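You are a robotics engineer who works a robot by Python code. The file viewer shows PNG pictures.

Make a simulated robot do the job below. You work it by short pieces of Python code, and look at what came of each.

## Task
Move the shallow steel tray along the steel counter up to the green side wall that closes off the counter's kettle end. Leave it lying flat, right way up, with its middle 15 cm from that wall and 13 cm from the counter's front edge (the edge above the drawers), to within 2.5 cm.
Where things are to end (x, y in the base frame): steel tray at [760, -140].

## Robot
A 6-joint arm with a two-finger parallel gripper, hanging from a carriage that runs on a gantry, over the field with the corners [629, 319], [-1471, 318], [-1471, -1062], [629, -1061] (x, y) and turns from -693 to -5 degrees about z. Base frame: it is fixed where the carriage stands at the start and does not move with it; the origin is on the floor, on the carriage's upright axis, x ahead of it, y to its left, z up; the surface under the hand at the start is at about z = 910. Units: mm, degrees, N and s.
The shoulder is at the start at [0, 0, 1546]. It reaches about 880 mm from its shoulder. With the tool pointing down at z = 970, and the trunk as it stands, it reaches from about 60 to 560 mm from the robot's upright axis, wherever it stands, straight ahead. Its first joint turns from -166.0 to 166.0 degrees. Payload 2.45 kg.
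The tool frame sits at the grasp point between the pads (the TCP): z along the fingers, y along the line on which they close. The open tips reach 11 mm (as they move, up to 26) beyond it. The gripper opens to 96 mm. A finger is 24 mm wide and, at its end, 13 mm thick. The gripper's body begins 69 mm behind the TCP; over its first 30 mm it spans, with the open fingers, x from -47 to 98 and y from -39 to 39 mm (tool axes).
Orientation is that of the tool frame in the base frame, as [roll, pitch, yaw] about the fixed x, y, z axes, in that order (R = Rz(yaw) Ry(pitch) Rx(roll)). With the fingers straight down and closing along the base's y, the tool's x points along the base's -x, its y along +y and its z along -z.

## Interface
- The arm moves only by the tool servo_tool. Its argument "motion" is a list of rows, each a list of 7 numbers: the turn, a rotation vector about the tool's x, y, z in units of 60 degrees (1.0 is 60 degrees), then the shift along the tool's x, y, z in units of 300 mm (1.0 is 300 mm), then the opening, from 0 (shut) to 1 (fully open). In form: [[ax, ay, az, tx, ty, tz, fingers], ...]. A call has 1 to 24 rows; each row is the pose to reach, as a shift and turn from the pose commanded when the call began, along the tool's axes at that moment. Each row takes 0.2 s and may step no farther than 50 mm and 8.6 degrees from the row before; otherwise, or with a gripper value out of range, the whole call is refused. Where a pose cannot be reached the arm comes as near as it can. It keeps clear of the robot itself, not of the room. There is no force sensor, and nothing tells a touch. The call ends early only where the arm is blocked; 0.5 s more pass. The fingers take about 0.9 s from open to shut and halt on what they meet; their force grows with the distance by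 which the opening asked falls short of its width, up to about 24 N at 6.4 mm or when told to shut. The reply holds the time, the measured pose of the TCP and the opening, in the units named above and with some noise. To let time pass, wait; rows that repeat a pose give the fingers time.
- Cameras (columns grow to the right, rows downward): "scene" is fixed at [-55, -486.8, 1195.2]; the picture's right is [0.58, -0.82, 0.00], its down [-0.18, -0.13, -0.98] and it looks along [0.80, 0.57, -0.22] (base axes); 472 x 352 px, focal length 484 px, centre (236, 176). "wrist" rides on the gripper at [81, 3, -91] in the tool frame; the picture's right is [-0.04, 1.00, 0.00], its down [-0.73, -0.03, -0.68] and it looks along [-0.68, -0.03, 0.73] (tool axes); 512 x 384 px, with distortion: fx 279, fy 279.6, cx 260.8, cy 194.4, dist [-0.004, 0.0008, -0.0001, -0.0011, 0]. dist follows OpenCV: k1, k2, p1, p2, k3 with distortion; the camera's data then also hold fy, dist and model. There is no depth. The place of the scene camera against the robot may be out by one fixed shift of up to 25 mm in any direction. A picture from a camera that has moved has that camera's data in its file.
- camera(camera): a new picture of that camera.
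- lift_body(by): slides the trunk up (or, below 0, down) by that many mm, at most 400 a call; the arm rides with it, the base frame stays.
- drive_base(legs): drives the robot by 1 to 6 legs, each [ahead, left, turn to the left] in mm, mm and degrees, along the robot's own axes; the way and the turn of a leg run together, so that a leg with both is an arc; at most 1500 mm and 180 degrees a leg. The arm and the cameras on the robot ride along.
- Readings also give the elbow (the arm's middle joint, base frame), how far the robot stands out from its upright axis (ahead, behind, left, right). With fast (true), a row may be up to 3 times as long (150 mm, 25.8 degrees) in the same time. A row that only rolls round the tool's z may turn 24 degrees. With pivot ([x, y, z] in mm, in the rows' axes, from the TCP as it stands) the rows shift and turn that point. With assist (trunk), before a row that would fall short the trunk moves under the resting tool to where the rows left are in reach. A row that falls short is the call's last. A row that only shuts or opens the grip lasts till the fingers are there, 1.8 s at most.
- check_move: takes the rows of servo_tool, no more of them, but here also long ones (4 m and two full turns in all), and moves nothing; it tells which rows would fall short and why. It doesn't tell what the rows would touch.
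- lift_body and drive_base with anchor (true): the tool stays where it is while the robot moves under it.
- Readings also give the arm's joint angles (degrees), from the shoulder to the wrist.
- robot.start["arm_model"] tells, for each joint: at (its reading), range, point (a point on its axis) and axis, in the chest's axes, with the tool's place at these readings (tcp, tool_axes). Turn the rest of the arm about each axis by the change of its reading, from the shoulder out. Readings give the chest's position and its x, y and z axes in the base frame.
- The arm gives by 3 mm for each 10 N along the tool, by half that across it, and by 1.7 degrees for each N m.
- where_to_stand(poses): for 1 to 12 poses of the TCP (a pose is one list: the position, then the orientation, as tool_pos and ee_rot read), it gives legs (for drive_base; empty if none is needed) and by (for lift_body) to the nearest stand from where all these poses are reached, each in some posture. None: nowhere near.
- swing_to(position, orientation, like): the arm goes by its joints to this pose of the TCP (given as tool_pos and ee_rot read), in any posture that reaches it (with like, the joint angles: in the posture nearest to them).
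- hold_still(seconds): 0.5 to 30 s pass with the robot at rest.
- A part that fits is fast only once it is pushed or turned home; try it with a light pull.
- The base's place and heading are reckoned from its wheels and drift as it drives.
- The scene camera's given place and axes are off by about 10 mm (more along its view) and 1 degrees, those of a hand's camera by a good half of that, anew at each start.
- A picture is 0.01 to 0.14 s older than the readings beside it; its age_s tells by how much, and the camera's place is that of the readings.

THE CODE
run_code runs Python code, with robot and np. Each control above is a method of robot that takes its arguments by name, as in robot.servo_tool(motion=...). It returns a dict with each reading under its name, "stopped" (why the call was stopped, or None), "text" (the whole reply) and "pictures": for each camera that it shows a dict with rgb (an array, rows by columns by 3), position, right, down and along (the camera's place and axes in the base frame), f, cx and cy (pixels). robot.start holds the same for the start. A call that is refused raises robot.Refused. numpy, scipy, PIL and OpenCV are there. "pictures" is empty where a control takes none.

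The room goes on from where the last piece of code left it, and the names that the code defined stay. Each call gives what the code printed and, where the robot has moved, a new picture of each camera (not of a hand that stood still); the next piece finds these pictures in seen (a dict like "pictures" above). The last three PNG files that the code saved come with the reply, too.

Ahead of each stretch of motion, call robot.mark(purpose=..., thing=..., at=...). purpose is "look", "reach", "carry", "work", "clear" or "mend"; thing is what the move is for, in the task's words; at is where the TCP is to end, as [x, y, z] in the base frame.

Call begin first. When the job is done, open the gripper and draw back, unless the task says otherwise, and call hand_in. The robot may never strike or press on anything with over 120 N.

Request:
begin()

```text
The code runs in /workdir/runs/start0.
clock: 0.0
tool_pos: [496.8, 70.9, 1094.0]
ee_rot: [-180.0, 0.0, 180.0]
grip_width: 96.2
joint angles: [-8.1, 28.6, 0.0, 80.1, 0.0, -108.7, 8.1]
elbow: [199.9, 28.2, 1251.7]
trunk travel left (down, up): [-500.0, 102.0]
robot x, y, heading: [2.1, 0.4, -0.1]
stands out: [543.0, 94.0, 140.0, 128.0]
chest position: [-0.5, -0.4, 1546.3]
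chest axes: [[1.0, 0.0, 0.0], [0.0, 1.0, 0.0], [0.0, 0.0, 1.0]]
at 0 s; pictures: scene, wrist
```

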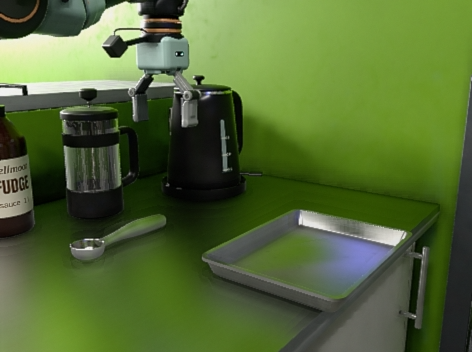

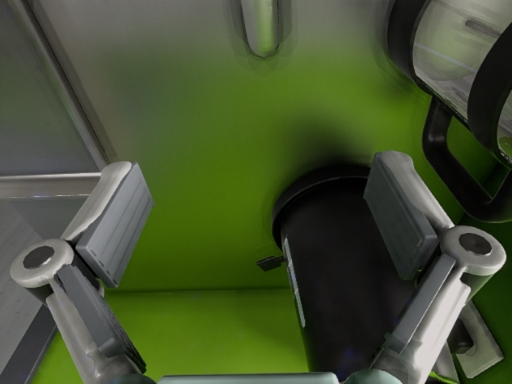

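```python
import numpy as np, cv2
from PIL import Image
s=robot.start
print(s.keys())
print(s['text'])
for k,p in s['pictures'].items():
    print(k,{a:(b if a!='rgb' else b.shape) for a,b in p.items()})
    Image.fromarray(p['rgb']).resize((p['rgb'].shape[1]*3,p['rgb'].shape[0]*3),Image.LANCZOS).save(f'{k}0.png')
print(s['arm_model'])
```

```text
dict_keys(['stopped', 'text', 'clock', 'tool_pos', 'ee_rot', 'grip_width', 'joint angles', 'elbow', 'trunk travel left (down, up)', 'robot x, y, heading', 'stands out', 'chest position', 'chest axes', 'pictures', 'arm_model'])
clock: 0.0
tool_pos: [496.8, 70.9, 1094.0]
ee_rot: [-180.0, 0.0, 180.0]
grip_width: 96.2
joint angles: [-8.1, 28.6, 0.0, 80.1, 0.0, -108.7, 8.1]
elbow: [199.9, 28.2, 1251.7]
trunk travel left (down, up): [-500.0, 102.0]
robot x, y, heading: [2.1, 0.4, -0.1]
stands out: [543.0, 94.0, 140.0, 128.0]
chest position: [-0.5, -0.4, 1546.3]
chest axes: [[1.0, 0.0, 0.0], [0.0, 1.0, 0.0], [0.0, 0.0, 1.0]]
scene {'position': array([ -55. , -486.8, 1195.2]), 'right': array([ 0.579 , -0.8153,  0.    ]), 'down': array([-0.1774, -0.126 , -0.976 ]), 'along': array([ 0.7958,  0.5651, -0.2176]), 'f': 483.6, 'cx': 236.0, 'cy': 176.0, 'age_s': 0.075, 'rgb': (352, 472, 3)}
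wrist {'position': array([ 414.1,   74.8, 1185.7]), 'right': array([ 4.040e-02,  9.992e-01, -4.000e-04]), 'down': array([ 0.7331, -0.0294,  0.6794]), 'along': array([ 0.6789, -0.0277, -0.7337]), 'f': 279.0, 'cx': 260.8, 'cy': 194.4, 'fy': 279.6, 'dist': array([-0.004 ,  0.0008, -0.0001, -0.0011,  0.    ]), 'model': 'radial', 'age_s': 0.066, 'rgb': (384, 512, 3)}
{'at': [-8.14, 28.58, 0.0, 80.11, -0.01, -108.69, 8.13], 'range': [[-164.0, 164.0], [-66.0, 124.0], [0.0, 0.0], [2.0, 147.0], [-164.0, 164.0], [-115.0, 55.0], [-172.0, 172.0]], 'point': [[0.0, 0.0, 100.9], [0.0, 0.0, 0.0], [50.3, 7.2, -93.2], [199.3, 28.5, -293.4], [302.1, 43.2, -296.8], [496.0, 70.9, -230.5], [496.0, 70.9, -300.5]], 'axis': [[0.0, 0.0, -1.0], [0.1415, -0.9899, 0.0], [0.0, 0.0, 0.0], [0.1415, -0.9899, 0.0], [0.9377, 0.1341, 0.3205], [0.1415, -0.9899, 0.0001], [0.0001, -0.0001, -1.0]], 'slides': [False, False, False, False, False, False, False], 'tcp': [496.0, 70.9, -452.1], 'tool_axes': [[-1.0, 0.0, -0.0001], [0.0, 1.0, -0.0001], [0.0001, -0.0001, -1.0]]}
at 0 s; pictures: scene0.png, wrist0.png
```

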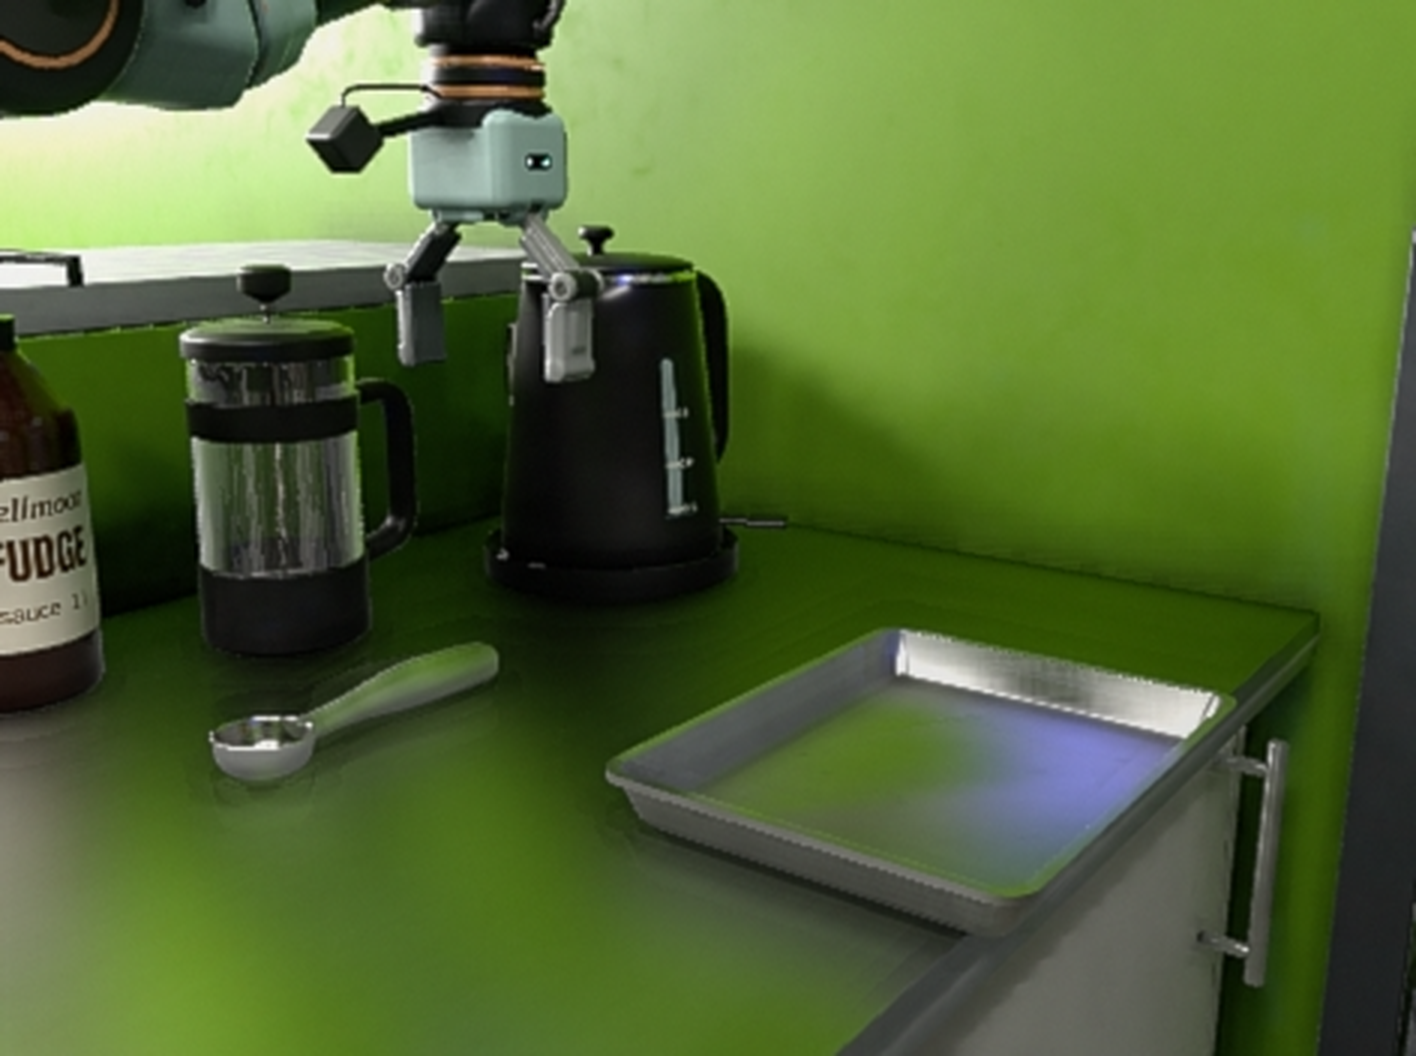

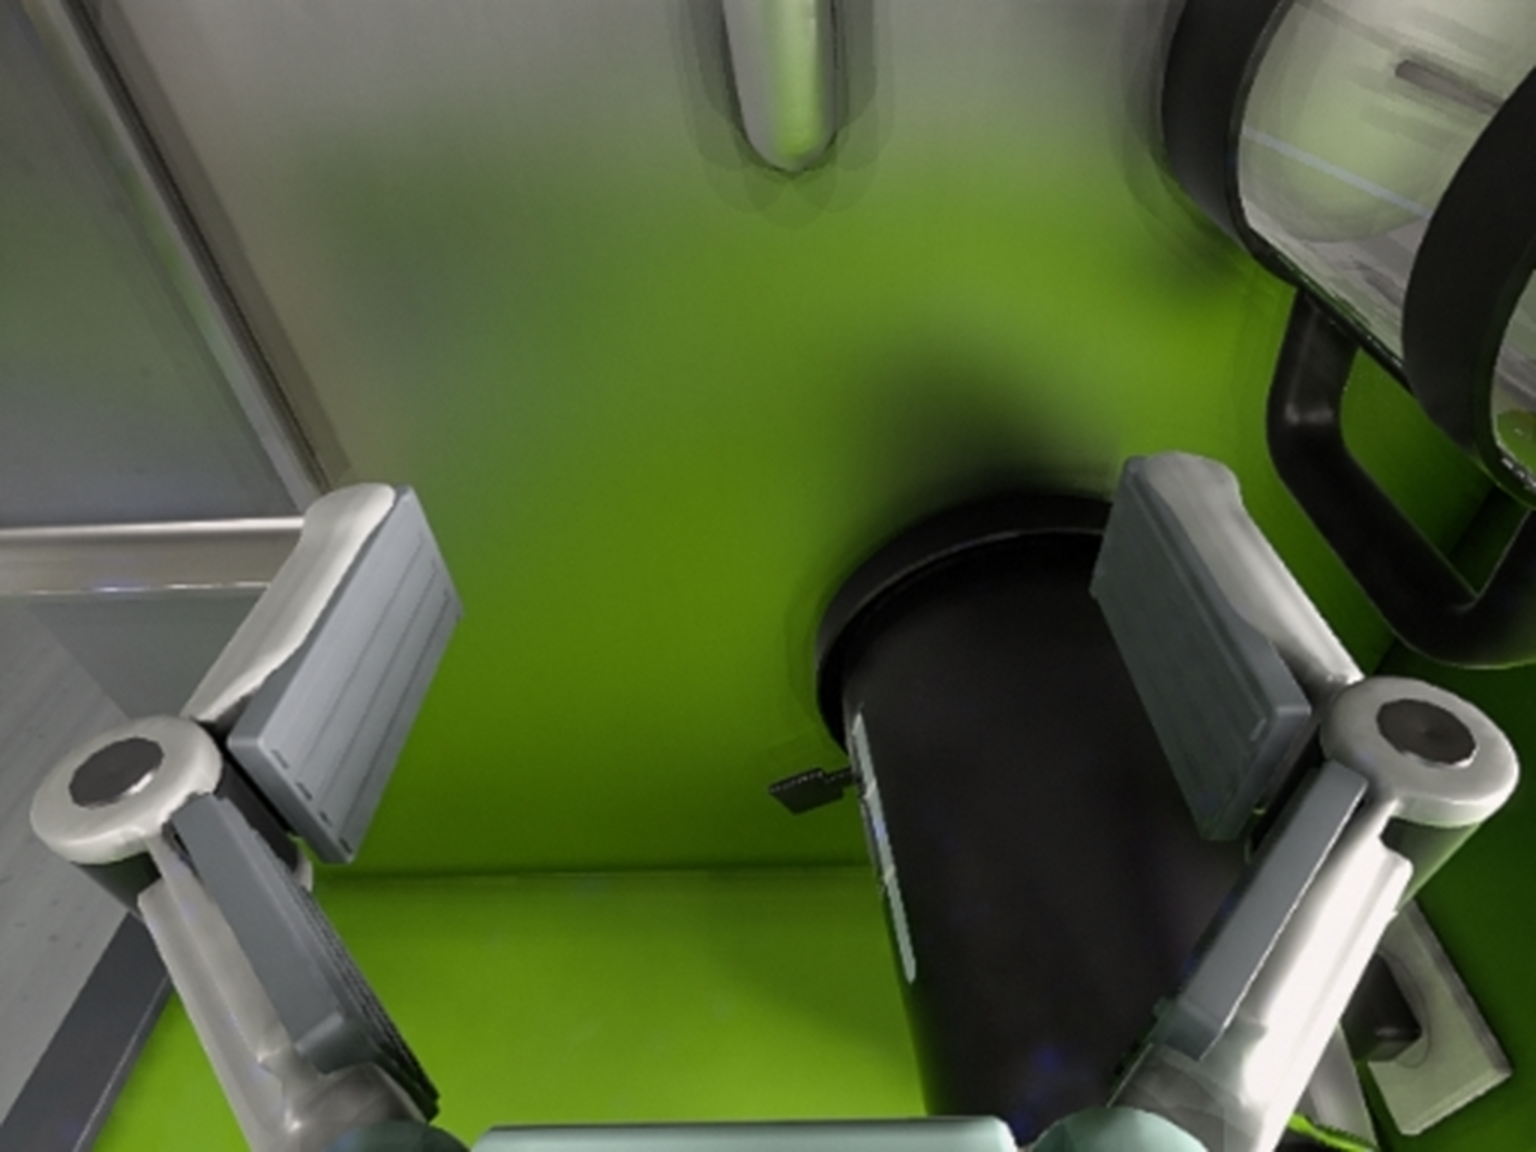

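```python
def ray(p,u,v):
    if 'dist' in p:
        K=np.array([[p['f'],0,p['cx']],[0,p['fy'],p['cy']],[0,0,1.]])
        x,y=cv2.undistortPoints(np.array([[[u,v]]],float),K,np.array(p['dist']))[0,0]
    else:
        x=(u-p['cx'])/p['f']; y=(v-p['cy'])/p['f']
    d=p['along']+x*p['right']+y*p['down']
    return np.array(p['position'],float),d
def hit(p,u,v,z):
    o,d=ray(p,u,v); return o+d*(z-o[2])/d[2]
def proj(p,X):
    d=np.array(X,float)-p['position']
    x=d@p['right']/(d@p['along']); y=d@p['down']/(d@p['along'])
    if 'dist' in p:
        k1,k2,p1,p2,k3=p['dist']; r2=x*x+y*y
        f=1+k1*r2+k2*r2*r2
        x,y=x*f+2*p1*x*y+p2*(r2+2*x*x), y*f+p1*(r2+2*y*y)+2*p2*x*y
        return np.array([p['cx']+p['f']*x,p['cy']+p['fy']*y])
    return np.array([p['cx']+p['f']*x,p['cy']+p['f']*y])
S0=s['pictures']['scene']; W0=s['pictures']['wrist']
np.set_printoptions(precision=1,suppress=True)
def c3(u): return (u+0.5)/3-0.5
for n,(u,v) in dict(near_left=(606,770),far_left=(890,627),far_right=(1238,697),near_right=(1020,900)).items():
    print(n,[hit(S0,c3(u),c3(v),z) for z in (925,935,945)])
for n,(u,v) in dict(corner=(1316,612),wall=(800,528),edge1=(960,940),edge2=(836,1054),bot1=(645,825),bot2=(990,938)).items():
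    print(n,hit(S0,c3(u),c3(v),910))
for n,(u,v) in dict(wall1=(320,878),wall2=(860,864),scoop=(790,172),r1=(0,598),r2=(270,588),rl1=(70,0),rl2=(330,490)).items():
    print(n,hit(W0,c3(u),c3(v),910),hit(W0,c3(u),c3(v),935))
print(proj(S0,s['tool_pos'])*3, proj(S0,[497,71-48,1083])*3, proj(S0,[497,71+48,1083])*3)
def crop(p,box,k,name):
    im=Image.fromarray(p['rgb']).crop(box); im.resize((im.width*k,im.height*k),Image.BICUBIC).save(name)
crop(S0,(190,190,450,330),6,'a.png')
crop(W0,(0,0,160,260),5,'b.png')
```

```text
near_left [array([461. , -58.4, 925. ]), array([441.9, -74.3, 935. ]), array([422.8, -90.1, 945. ])]
far_left [array([760.8, -53.3, 925. ]), array([730.6, -69.4, 935. ]), array([700.4, -85.4, 945. ])]
far_right [array([ 751.1, -279.8,  925. ]), array([ 721.3, -287.5,  935. ]), array([ 691.5, -295.2,  945. ])]
near_right [array([ 450.8, -279.7,  925. ]), array([ 432.1, -287.4,  935. ]), array([ 413.4, -295. ,  945. ])]
corner [1017.1 -260.7  910. ]
wall [1039.2  189.   910. ]
edge1 [ 433.2 -262.6  910. ]
edge2 [ 335.9 -262.9  910. ]
bot1 [447.4 -93.  910. ]
bot2 [ 441.6 -271.7  910. ]
wall1 [ 922.5 -254.1  910. ] [ 876.4 -224.3  935. ]
wall2 [918.4 104.2 910. ] [872.7 101.6 935. ]
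scoop [496.4  73.5 910. ] [488.9  73.6 935. ]
r1 [ 663.5 -293.   910. ] [ 640.9 -259.6  935. ]
r2 [ 662.3 -166.9  910. ] [ 639.8 -145.   935. ]
rl1 [ 444.5 -121.4  910. ] [ 441.7 -103.6  935. ]
rl2 [ 609.8 -117.7  910. ] [ 592.  -100.2  935. ]
[455.3 398.3] [522.7 426.4] [394.3 411.5]
at 0 s; pictures: a.png, b.png
```

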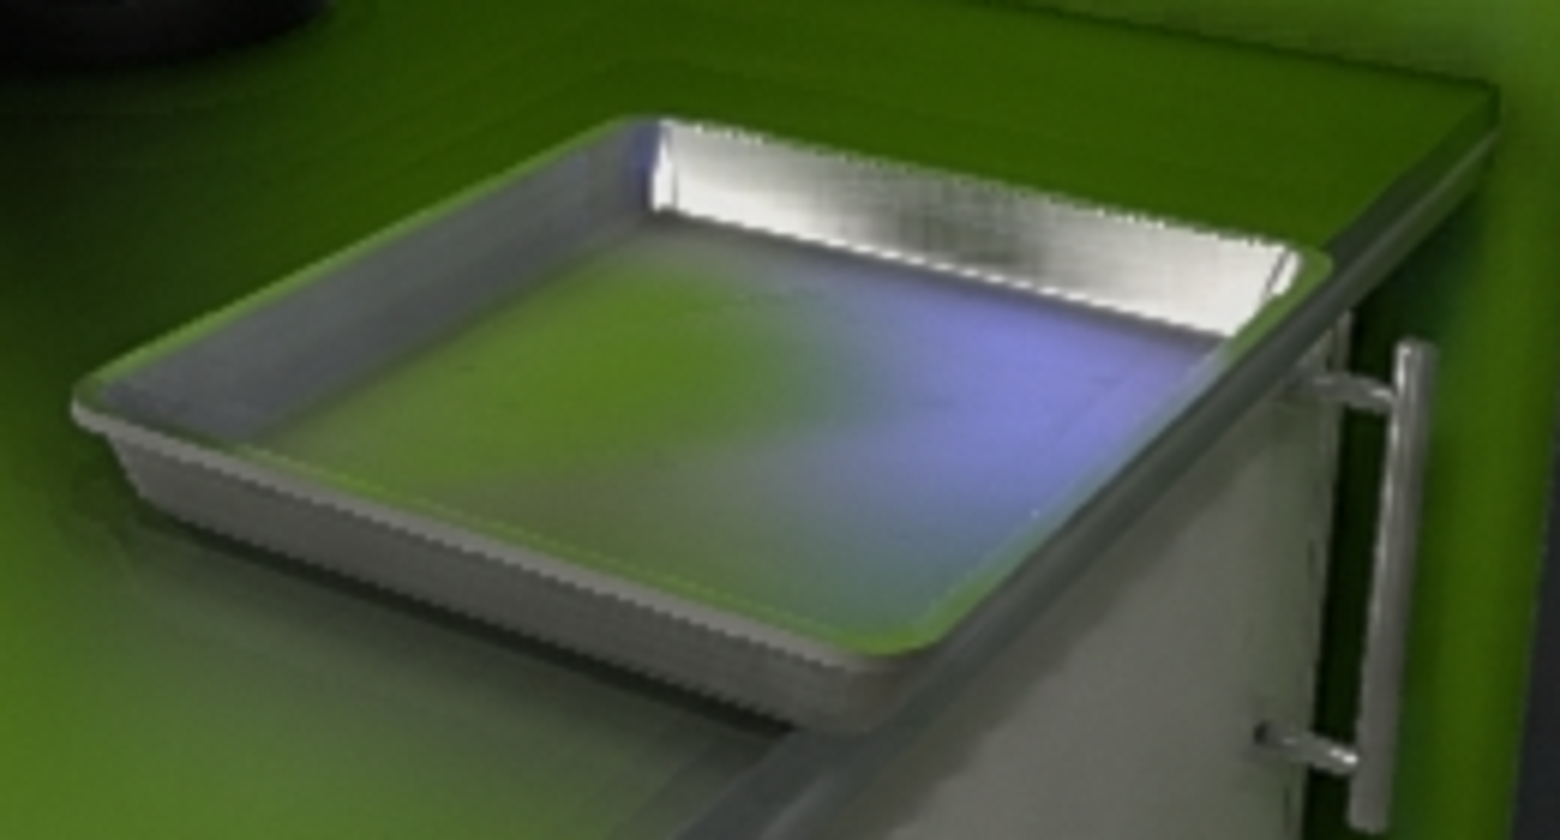

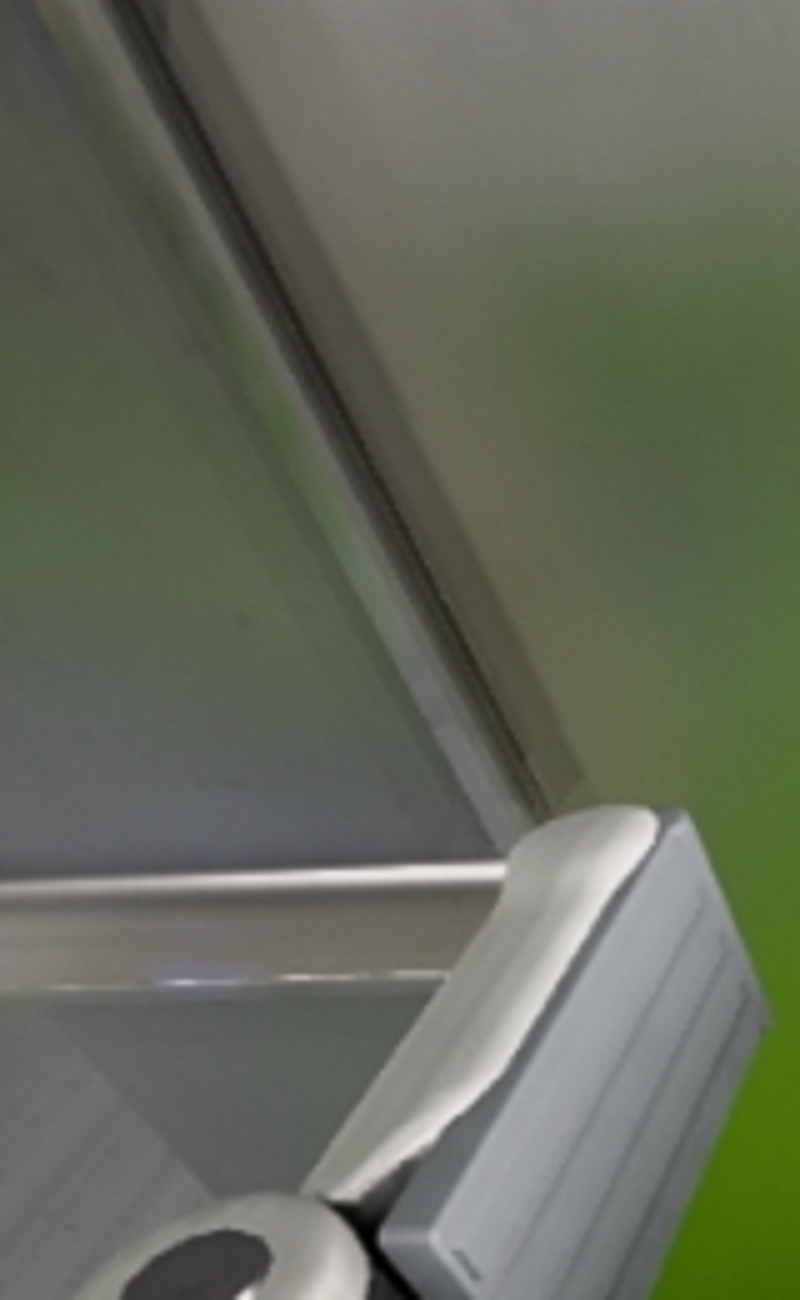

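```python
from scipy.spatial.transform import Rotation as Rot
from scipy.optimize import least_squares
def adj(p,q):
    R=Rot.from_rotvec(np.radians(q[3:6])).as_matrix()
    o=dict(p); o['position']=np.array(p['position'])+q[:3]
    for k in('right','down','along'): o[k]=R@p[k]
    return o
def P(u,v,k=3,o=(0,0)): return np.array([(u+.5)/k-.5+o[0],(v+.5)/k-.5+o[1]])
def linedist(p,uv,A,B):
    a=proj(p,A);b=proj(p,B);d=(b-a)/np.linalg.norm(b-a);e=uv-a
    return d[0]*e[1]-d[1]*e[0]
def res(x):
    S=adj(S0,x[:6]);W=adj(W0,x[6:12]);zc=x[12];r=[]
    r+=list(x[:3]/18)+list(x[3:6]/0.8)+list(x[6:9]/4)+list(x[9:12]/0.5)+[(zc-910)/3]
    r+=list((proj(S,[496.8,70.9-54.5,1083])-P(569,379))/1)+list((proj(S,[496.8,70.9+54.5,1083])-P(421,363))/1)
    for uv in [P(1316,612),P(800,528),P(1060,568)]: r.append(linedist(S,uv,[910,-270,zc],[910,200,zc]))
    for uv in [P(1318,614),P(960,950),P(850,1054)]: r.append(linedist(S,uv,[300,-270,zc],[910,-270,zc])/3)
    for uv in [P(320,878),P(860,864)]: r.append(linedist(W,uv,[910,-270,zc],[910,200,zc]))
    r+=list(proj(S,x[13:16])-P(498,660))+list(proj(W,x[13:16])-P(790,170))
    r+=list(proj(S,x[16:19])-P(787,523))+list(proj(W,x[16:19])-P(780,800))
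    # tray rim
    cx,cy,th,a,b,zr=x[19:25]; c,sn=np.cos(np.radians(th)),np.sin(np.radians(th))
    C=lambda i,j:[cx+c*a*i-sn*b*j,cy+sn*a*i+c*b*j,zr]
    Q=lambda u,v:P(u,v,6,(190,190))
    for uv in [Q(100,372),Q(600,125)]: r.append(linedist(S,uv,C(-1,1),C(1,1)))
    for uv in [Q(700,122),Q(1280,243)]: r.append(linedist(S,uv,C(1,-1),C(1,1)))
    for uv in [Q(1320,285),Q(960,625)]: r.append(linedist(S,uv,C(1,-1),C(-1,-1)))
    for uv in [Q(110,412),Q(830,648)]: r.append(linedist(S,uv,C(-1,-1),C(-1,1)))
    for uv in [P(105,0,5),P(535,820,5)]: r.append(linedist(W,uv,C(-1,1),C(1,1)))
    for uv in [P(0,997,5),P(440,982,5)]: r.append(linedist(W,uv,C(1,-1),C(1,1)))
    return np.array(r)
x0=np.r_[np.zeros(12),910,496,73,925,760,40,940,520,-195,0,122,92,935]
f=least_squares(res,x0); x=f.x
print(x[:6],x[6:12],x[12],x[13:16],x[16:19],x[19:]);print(f.fun)
print(np.sqrt(np.diag(np.linalg.inv(f.jac.T@f.jac)))[19:])
Sc=adj(S0,x[:6])
```

```text
[ -9.9  12.5 -11.3  -0.9   0.6   0.3] [ 2.1 -2.3 -4.2  0.1  0.1 -0.3] 910.4015290069965 [492.9  70.9 921.2] [769.7  55.  951.7] [ 502.4 -199.1   -0.1  128.9   98.8  940.1]
[-0.6  0.7 -0.6 -1.2  0.7  0.4  0.5 -0.6 -1.   0.1  0.3 -0.6  0.1  0.3
  0.3  0.1  0.1  0.2 -0.6  0.5 -0.2  0.2  0.3  0.2 -0.1 -0.8  0.2 -0.3
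  0.3  0.4 -0.5  0.2 -0.4  0.2 -0.3  0.1 -0.3 -0.1  0.   1.1 -0.9  0.4
 -0.5  0.1 -0. ]
[3.6 2.5 0.5 2.  1.3 2.2]
at 0 s; pictures: none, as the robot has not moved
```

```python
Wc=adj(W0,x[6:12])
Q=lambda u,v:P(u,v,6,(190,190))
for uv in [Q(190,527),Q(500,630),Q(780,722)]: print('near bottom outer',hit(Sc,*uv,910.5))
for uv in [Q(700,217),Q(1220,338)]: print('far bottom inner',hit(Sc,*uv,912))
for uv in [P(0,893,5),P(490,872,5)]: print('far bottom inner W',hit(Wc,*uv,912))
for uv in [Q(290,430),Q(620,240)]: print('left bottom inner',hit(Sc,*uv,912))
for uv in [Q(300,462),Q(800,620)]: print('near rim inner',hit(Sc,*uv,940))
def Rt(t):
    t=np.radians(t); return np.array([[0,1,0],[np.cos(t),0,np.sin(t)],[np.sin(t),0,-np.cos(t)]]).T
def RofE(e): return Rot.from_euler('xyz',e,degrees=True).as_matrix()
def EofR(R): return Rot.from_matrix(R).as_euler('xyz',degrees=True)
cmd={'p':np.array([496.8,70.9,1094.0]),'R':RofE([180,0,180])}
def rows_from(poses,p0=None,R0=None):
    p0=cmd['p'] if p0 is None else p0; R0=cmd['R'] if R0 is None else R0
    return [list(np.degrees(Rot.from_matrix(R0.T@R).as_rotvec())/60)+list(R0.T@(p-p0)/300)+[float(g)] for p,R,g in poses]
R1=Rt(18); print(np.linalg.det(R1),EofR(R1))
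print(robot.check_move(motion=rows_from([(np.array([365,-199,1000.]),R1,.4),(np.array([376,-199,945.]),R1,.4)]))['text'])
print(robot.where_to_stand(poses=[[376,-199,945]+list(EofR(R1)),[634,-140,945]+list(EofR(R1))])['text'])
crop(S0,(195,240,275,300),14,'a.png')
```

```text
near bottom outer [ 392.4 -124.9  910.5]
near bottom outer [ 392.  -203.   910.5]
near bottom outer [ 392.1 -264.4  910.5]
far bottom inner [ 633.2 -121.1  912. ]
far bottom inner [ 630.5 -268.8  912. ]
far bottom inner W [ 621.9 -262.6  912. ]
far bottom inner W [ 621.  -137.6  912. ]
left bottom inner [ 444.2 -114.3  912. ]
left bottom inner [ 603.  -112.4  912. ]
near rim inner [ 380.  -162.3  940. ]
near rim inner [ 378.1 -273.6  940. ]
0.9999999999999999 [162.   0.  90.]
every row is in reach
legs: [[150.0, 0.0, 0.0]]
by: -100.0
at 0 s; pictures: scene, wrist, a.png
```

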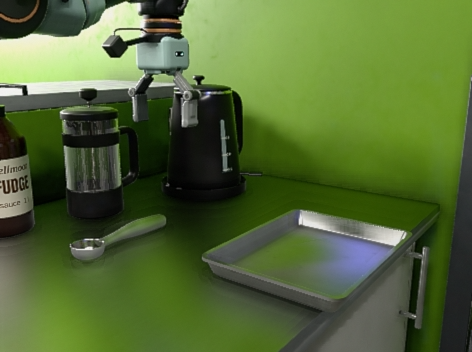

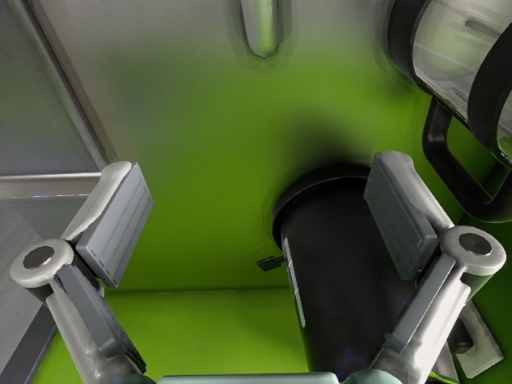

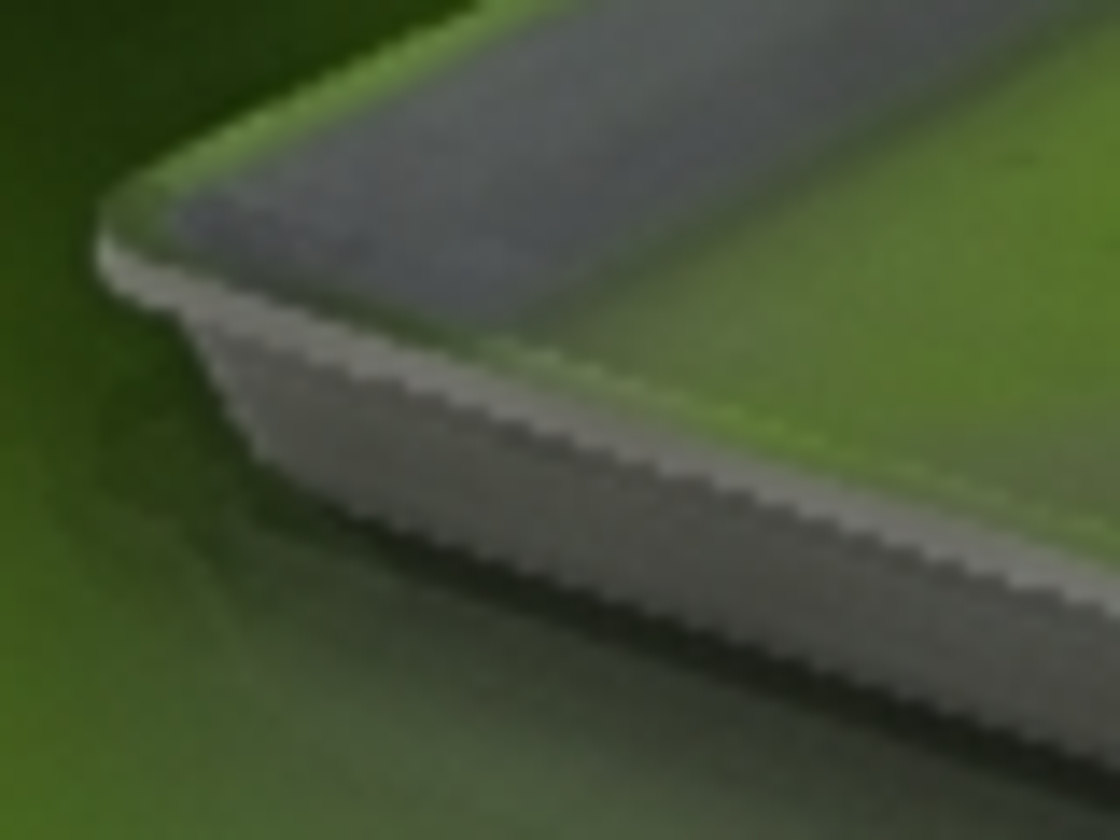

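```python
def ease(n,a=0.2):
    t=np.linspace(0,1,1001); v=np.minimum(1,np.minimum(t,1-t)/a); c=np.cumsum(v); c=(c-c[0])/(c[-1]-c[0])
    return np.interp(np.arange(1,n+1)/n,t,c)
def slerp(Ra,Rb,t): return Ra@Rot.from_rotvec(Rot.from_matrix(Ra.T@Rb).as_rotvec()*t).as_matrix()
def go(poses):
    r=robot.servo_tool(motion=rows_from(poses)); cmd['p'],cmd['R']=np.array(poses[-1][0],float),poses[-1][1]
    print(r['text']); return r
p0=cmd['p'].copy(); p1=np.array([360.,-199,995]); Ra=cmd['R'].copy()
pc=np.array([385.,-170,1075])
poses=[((1-t)**2*p0+2*t*(1-t)*pc+t*t*p1,slerp(Ra,R1,t),1-0.62*t) for t in ease(14,0.18)]
print(np.linalg.norm(np.diff([p0]+[q[0] for q in poses],axis=0),axis=1))
print(robot.check_move(motion=rows_from(poses))['text'])
robot.mark(purpose='reach',thing='steel tray',at=p1.tolist())
r=go(poses)
```

```text
[ 9.3 26.7 39.9 38.8 35.6 32.4 29.2 26.2 23.4 20.8 18.5 15.9  9.4  3. ]
every row is in reach
clock: 3.3
tool_pos: [360.4, -199.2, 994.3]
ee_rot: [161.9, -0.3, 89.9]
grip_width: 37.2
joint angles: [34.5, 1.7, 0.0, 97.6, 10.4, -84.4, 56.1]
elbow: [35.8, -25.3, 1197.1]
joints allow a turn about the tool's z of: [110.0, -220.0]
trunk travel left (down, up): [-500.0, 102.0]
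robot x, y, heading: [2.1, 0.4, -0.1]
stands out: [397.0, 96.0, 104.0, 252.0]
chest position: [-0.5, -0.4, 1546.3]
chest axes: [[1.0, 0.0, 0.0], [0.0, 1.0, 0.0], [0.0, 0.0, 1.0]]
at 3 s; pictures: scene, wrist
```

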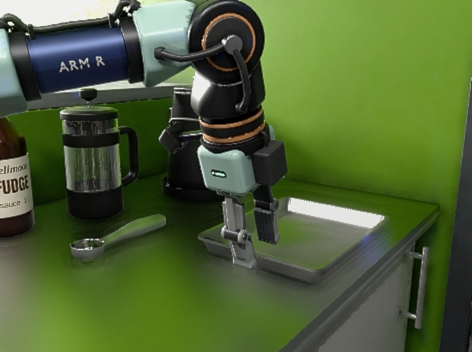

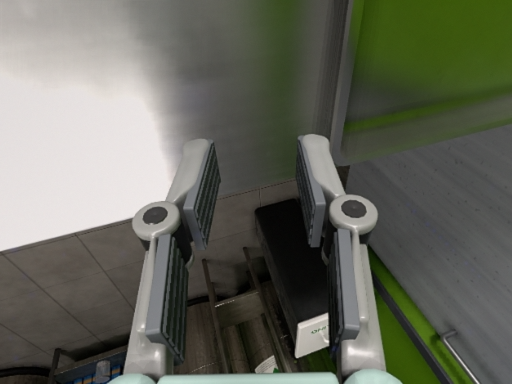

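```python
Sa=seen['scene']; Wa=seen['wrist']
S1=robot.camera(camera='scene')['pictures']['scene']; rr=robot.camera(camera='wrist'); W1=rr['pictures']['wrist']
print(rr['text'])
print({k:v for k,v in W1.items() if k!='rgb'})
print(np.abs(S1['rgb'].astype(int)-Sa['rgb'])[190:300,190:420].mean())
crop(S1,(190,170,450,310),6,'a.png'); crop(W1,(0,0,512,384),3,'b.png'); crop(Sa,(190,170,450,310),6,'c.png')
```

```text
taken
{'position': array([ 333.5, -118.6, 1083.7]), 'right': array([ 0.9, -0. ,  0.3]), 'down': array([-0.2, -0.7,  0.6]), 'along': array([ 0.2, -0.7, -0.7]), 'f': 279.0, 'cx': 260.8, 'cy': 194.4, 'fy': 279.6, 'dist': array([-0.,  0., -0., -0.,  0.]), 'model': 'radial', 'age_s': 0.068}
0.7979841897233202
at 3 s; pictures: a.png, b.png, c.png
```

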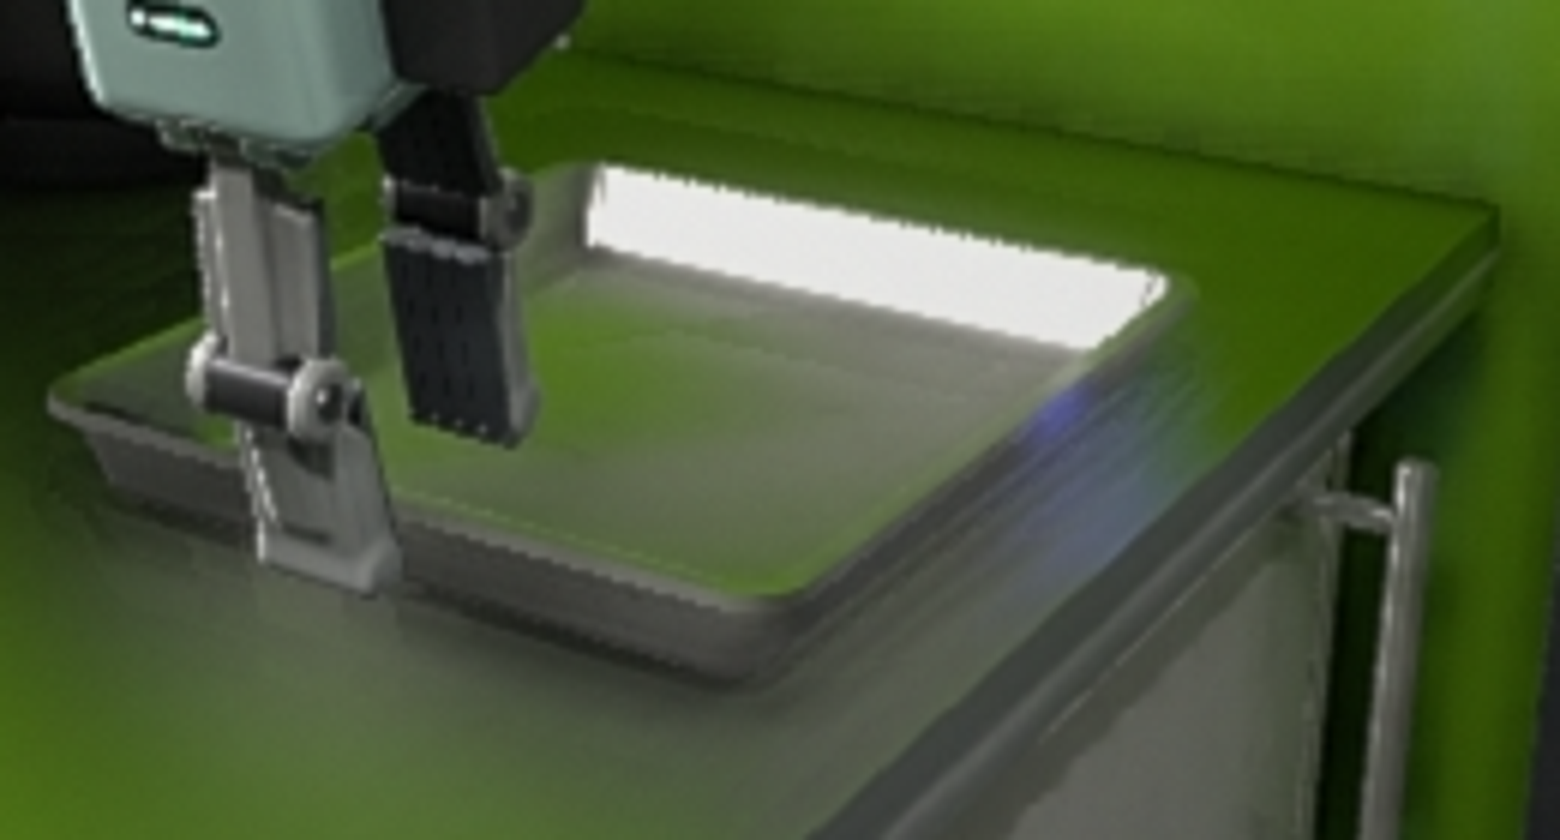

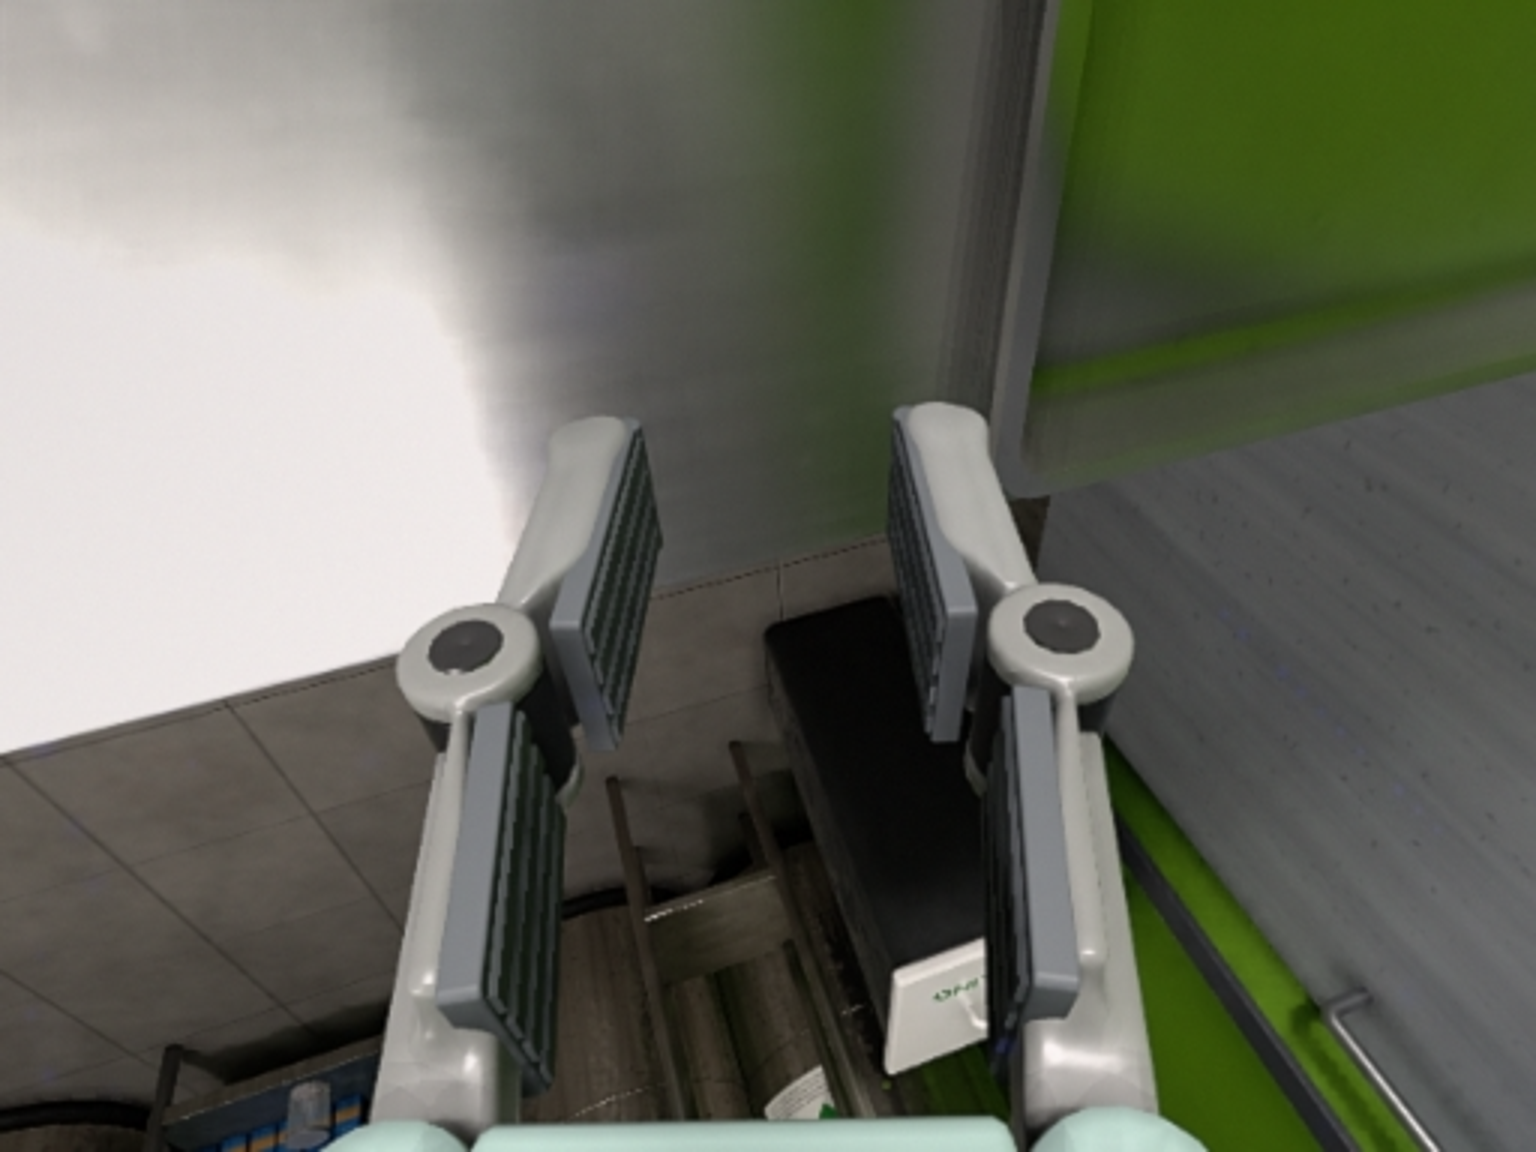

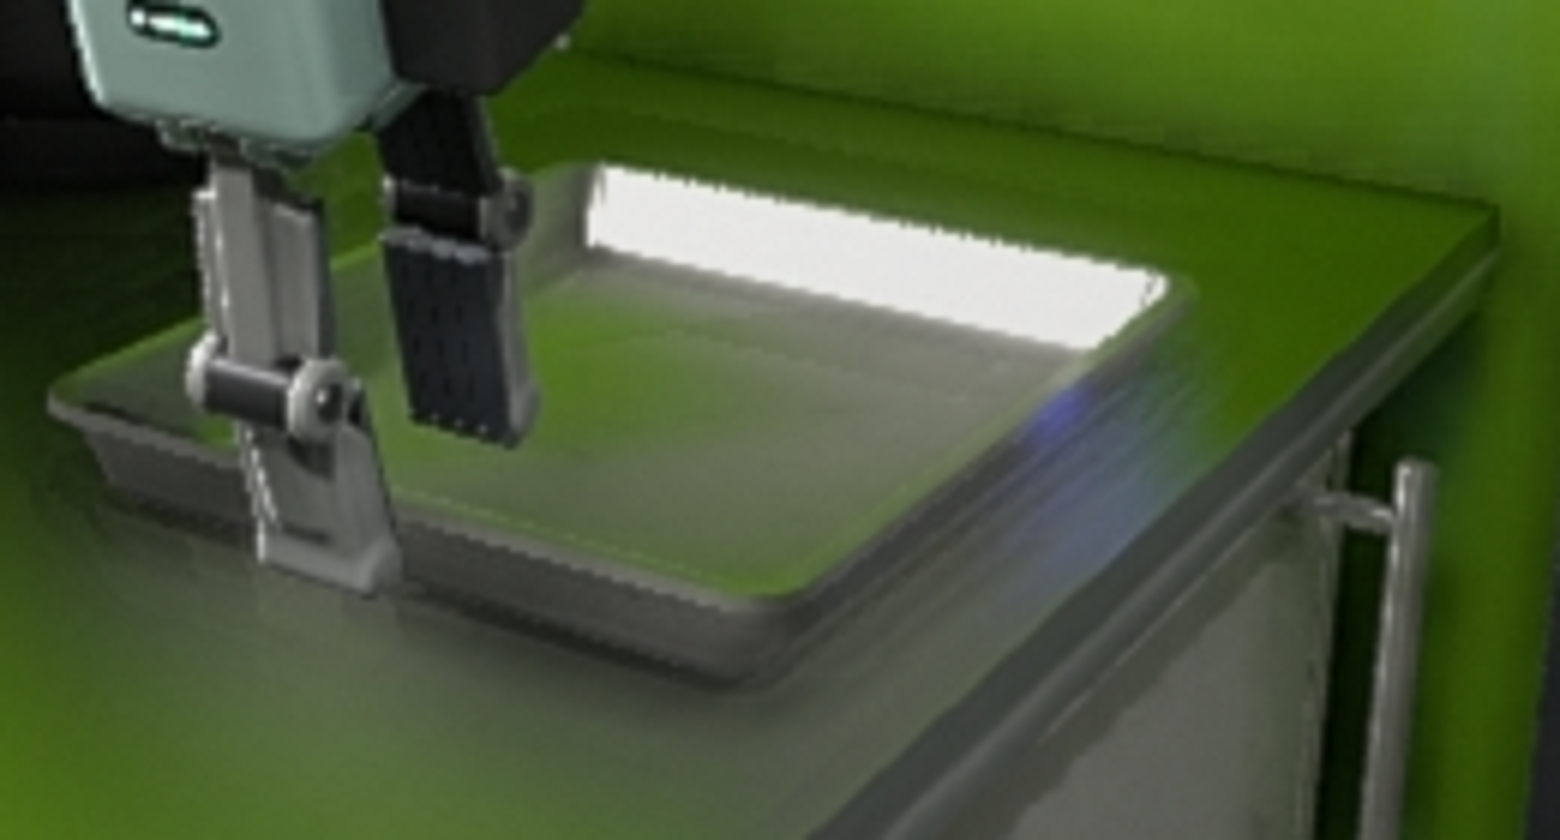

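```python
Rw0=RofE([180,0,180]); Rw1=RofE([161.9,-.3,89.9]); T1=np.array([360.4,-199.2,994.3])
def wadj(W,Rtool,x):
    M=Rtool@Rw0.T
    return adj(W,np.r_[M@x[6:9],M@x[9:12]])
def rect(cx,cy,th,a,b,zr):
    c,sn=np.cos(np.radians(th)),np.sin(np.radians(th))
    return lambda i,j:[cx+c*a*i-sn*b*j,cy+sn*a*i+c*b*j,zr]
Q1=lambda u,v:P(u,v,6,(190,170))
def res2(x):
    r=list(res(x[:25])); S=adj(S0,x[:6]); W=wadj(W1,Rw1,x); zc=x[12]
    C=rect(*x[25:28],*x[22:25])
    for uv in [Q1(70,378),Q1(180,325),Q1(545,170)]: r.append(linedist(S,uv,C(-1,1),C(1,1)))
    for uv in [Q1(630,163),Q1(1150,266)]: r.append(linedist(S,uv,C(1,-1),C(1,1)))
    for uv in [Q1(1000,428),Q1(815,582)]: r.append(linedist(S,uv,C(1,-1),C(-1,-1)))
    for uv in [Q1(100,412),Q1(420,505),Q1(720,593)]: r.append(linedist(S,uv,C(-1,-1),C(-1,1)))
    for uv in [P(1045,0),P(997,400)]: r.append(linedist(W,uv,C(-1,1),C(-1,-1)))
    for uv in [P(1080,488),P(1530,372)]: r.append(linedist(W,uv,C(-1,-1),C(1,-1)))
    for uv in [P(10,757),P(390,660),P(870,540)]: r.append(linedist(W,uv,[300,x[29],zc-3],[600,x[29],zc-3]))
    r.append((x[29]+270)/3)
    L=x[28]; r.append((L-23)/2)
    r+=list(proj(S,T1+Rw1@[0,-18.6-9,L])-Q1(320,577))+list(proj(S,T1+Rw1@[0,18.6,L])-Q1(462,432))
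    return np.array(r)
f2=least_squares(res2,np.r_[x,550,-140,0,23,-270]); x2=f2.x
print(x2[:6],x2[6:12],x2[12],x2[19:25],x2[25:]);print(f2.fun)
print(np.sqrt(np.diag(np.linalg.inv(f2.jac.T@f2.jac)))[19:])
Sc=adj(S0,x2[:6]); W1c=wadj(W1,Rw1,x2)
for uv in [P(1045,0),P(997,400),P(1064,0),P(1030,400)]: print(hit(W1c,*uv,x2[24]))
for uv in [P(1092,20),P(1062,220)]: print('floor edge',hit(W1c,*uv,x2[12]+2))
for uv in [Q1(420,575),Q1(700,668)]: print('bottom outer',hit(Sc,*uv,x2[12]))
```

```text
[ -7.3   5.1 -11.8  -0.8   0.6   0.8] [ 0.6  0.5 -0.4 -0.1  0.5 -0.5] 909.8493526260276 [ 501.9 -200.5    0.2  129.3   99.   939.8] [ 554.2 -147.5    0.4   23.  -275.5]
[-0.4  0.3 -0.7 -1.   0.8  1.   0.2  0.1 -0.1 -0.2  0.9 -0.9 -0.1  0.2
  0.1  0.6  0.  -0.1 -0.8  0.3 -0.4  0.8  1.3  0.4 -0.1 -1.6  0.4 -0.5
  0.6  0.7 -0.9  0.3 -0.7  0.4 -0.3 -0.1 -0.6 -0.  -0.5  1.3 -0.7 -0.1
 -0.4 -0.2  0.1  0.8 -0.   0.4  1.   0.2  1.1 -0.7  1.4  0.7 -0.   0.5
 -0.  -0.2  0.   0.3 -0.   0.3 -1.8 -0.   1.6 -0.3  0.  -0.1]
[1.6 1.6 0.4 1.5 1.  1.5 2.  1.6 0.5 1.5 1.6]
[ 424.5 -142.2  939.8]
[ 425.4 -215.7  939.8]
[ 428.1 -142.5  939.8]
[ 433.9 -217.6  939.8]
floor edge [ 453.5 -151.   911.8]
floor edge [ 454.1 -190.   911.8]
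bottom outer [ 453.2 -145.8  909.8]
bottom outer [ 449.  -219.7  909.8]
at 3 s; pictures: none, as the robot has not moved
```

```python
def res3(x):
    r=list(res2(x[:30])); S=adj(S0,x[:6]); W=wadj(W1,Rw1,x); Wz=adj(W0,x[6:12]); zc=x[12]; d=x[30]
    B0=rect(*x[19:22],x[22]-d,x[23]-d,zc+1.5); B1=rect(*x[25:28],x[22]-d,x[23]-d,zc+1.5)
    for uv in [Q(190,527),Q(500,630),Q(780,722)]: r.append(linedist(S,uv,B0(-1,-1),B0(-1,1))/1.5)
    for uv in [Q(700,220),Q(1220,341)]: r.append(linedist(S,uv,B0(1,-1),B0(1,1))/1.5)
    for uv in [P(0,888,5),P(490,870,5)]: r.append(linedist(Wz,uv,B0(1,-1),B0(1,1))/2)
    for uv in [Q(290,430),Q(620,240)]: r.append(linedist(S,uv,B0(-1,1),B0(1,1))/2)
    for uv in [Q1(420,580),Q1(700,672)]: r.append(linedist(S,uv,B1(-1,-1),B1(-1,1))/1.5)
    for uv in [Q1(620,256),Q1(1060,352)]: r.append(linedist(S,uv,B1(1,-1),B1(1,1))/1.5)
    return np.array(r)
f3=least_squares(res3,np.r_[x2,15]); x3=f3.x
print(x3[:6],x3[6:12],x3[12],x3[19:25],x3[25:]);print(f3.fun)
sd=np.sqrt(np.diag(np.linalg.inv(f3.jac.T@f3.jac)));print(sd[12],sd[19:])
Sc=adj(S0,x3[:6]); W1c=wadj(W1,Rw1,x3)
for uv in [P(1045,0),P(997,400),P(1064,0),P(1030,400)]: print(hit(W1c,*uv,x3[24]))
crop(W1,(290,0,420,180),7,'b.png')
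```

```text
[ -9.9   5.5 -13.   -0.8   0.4   0.7] [ 0.5  0.7 -0.1 -0.2  0.3 -0.3] 912.0407079464491 [ 502.7 -201.1    0.2  131.1   99.1  939.5] [ 556.4 -148.     0.5   23.6 -274.9   13.8]
[-0.5  0.3 -0.7 -1.1  0.6  0.9  0.1  0.2 -0.  -0.3  0.6 -0.7  0.7  0.2
  0.1  0.6 -0.  -0.5 -1.2 -0.1 -0.   1.4  2.   0.6 -0.3 -1.5  0.4 -0.5
  0.6  0.6 -0.8  0.3 -0.6  0.4 -0.5 -0.2 -0.7  0.  -0.3  1.5 -0.6 -0.1
 -0.4 -0.3 -0.2  0.7 -0.2  0.2  0.8 -0.   1.2 -0.5  1.2  0.5 -0.3  0.6
 -0.1 -0.   0.1  0.5 -0.   0.1 -1.6  0.3  1.8 -0.5  0.1 -0.1 -0.  -0.1
 -0.1  0.9  0.5 -0.1  0.   0.8  0.1  1.  -0.   0.8  0.4]
1.6666162079160958 [1.4 1.5 0.4 1.3 1.  1.5 1.7 1.6 0.5 1.4 1.5 1.4]
[ 424.8 -142.5  939.5]
[ 425.9 -216.5  939.5]
[ 428.4 -142.8  939.5]
[ 434.5 -218.4  939.5]
at 3 s; pictures: b.png
```

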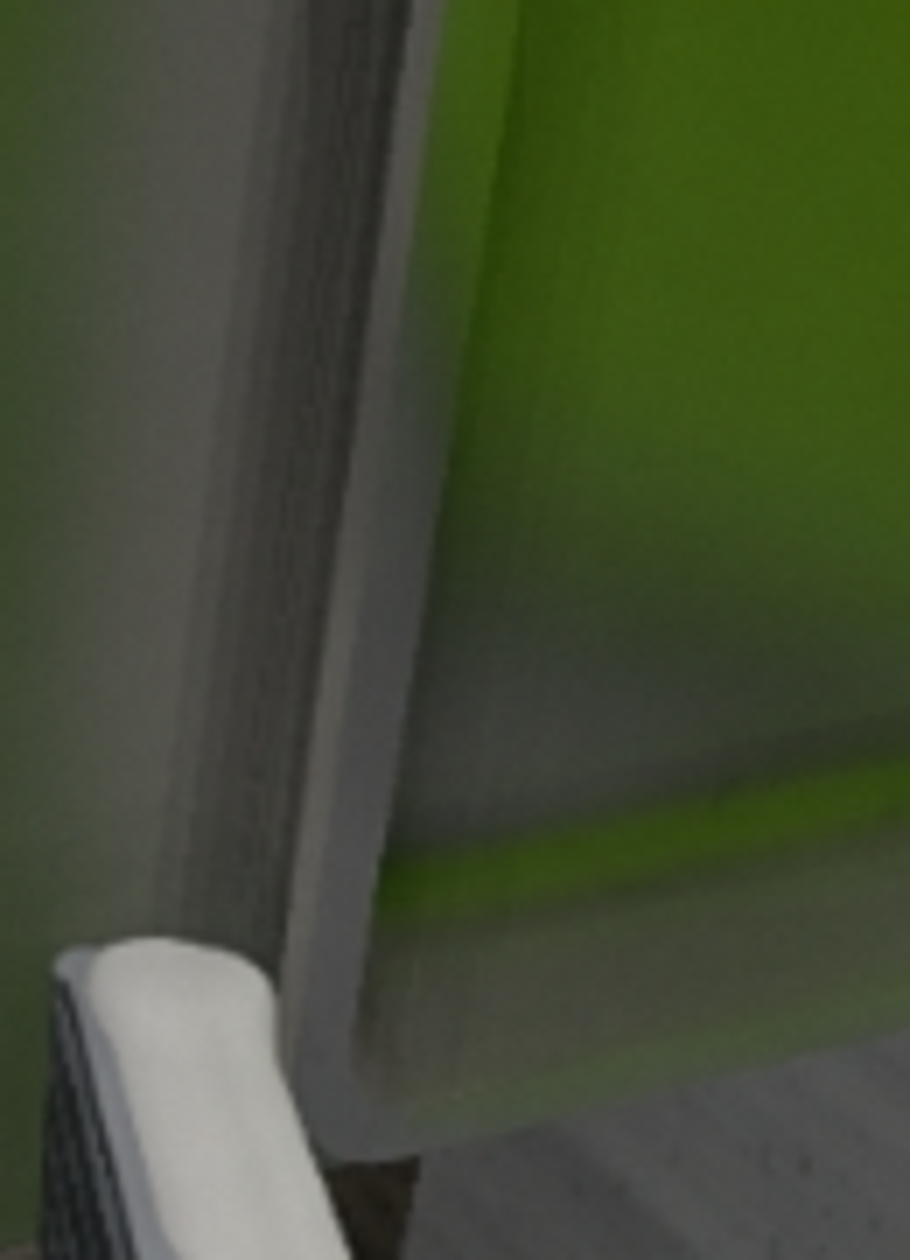

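```python
R2=Rot.from_euler('z',0.4,degrees=True).as_matrix()@Rt(16)
p0=cmd['p'].copy(); Ra=cmd['R'].copy(); p1=np.array([428.3,-148.5,947.5]); pc=np.array([412.,-148.5,1003])
poses=[((1-t)**2*p0+2*t*(1-t)*pc+t*t*p1,slerp(Ra,R2,t),0.38-0.07*min(1,t*1.5)) for t in ease(8,0.3)]
print(robot.check_move(motion=rows_from(poses))['text'])
robot.mark(purpose='reach',thing='steel tray',at=p1.tolist())
r=go(poses)
S2=robot.camera(camera='scene')['pictures']['scene']; W2=robot.camera(camera='wrist')['pictures']['wrist']
crop(S2,(190,170,450,310),6,'a.png'); crop(W2,(0,0,512,384),3,'b.png')
```

```text
every row is in reach
clock: 5.3
tool_pos: [427.7, -148.3, 949.1]
ee_rot: [164.2, -0.1, 90.2]
grip_width: 29.7
joint angles: [22.1, 9.4, 0.0, 79.7, 6.2, -74.5, 66.8]
elbow: [88.5, -34.1, 1200.1]
joints allow a turn about the tool's z of: [100.0, -230.0]
trunk travel left (down, up): [-500.0, 102.0]
robot x, y, heading: [2.1, 0.4, -0.1]
stands out: [462.0, 94.0, 104.0, 198.0]
chest position: [-0.5, -0.4, 1546.3]
chest axes: [[1.0, 0.0, 0.0], [0.0, 1.0, 0.0], [0.0, 0.0, 1.0]]
at 5 s; pictures: scene, wrist, a.png, b.png
```

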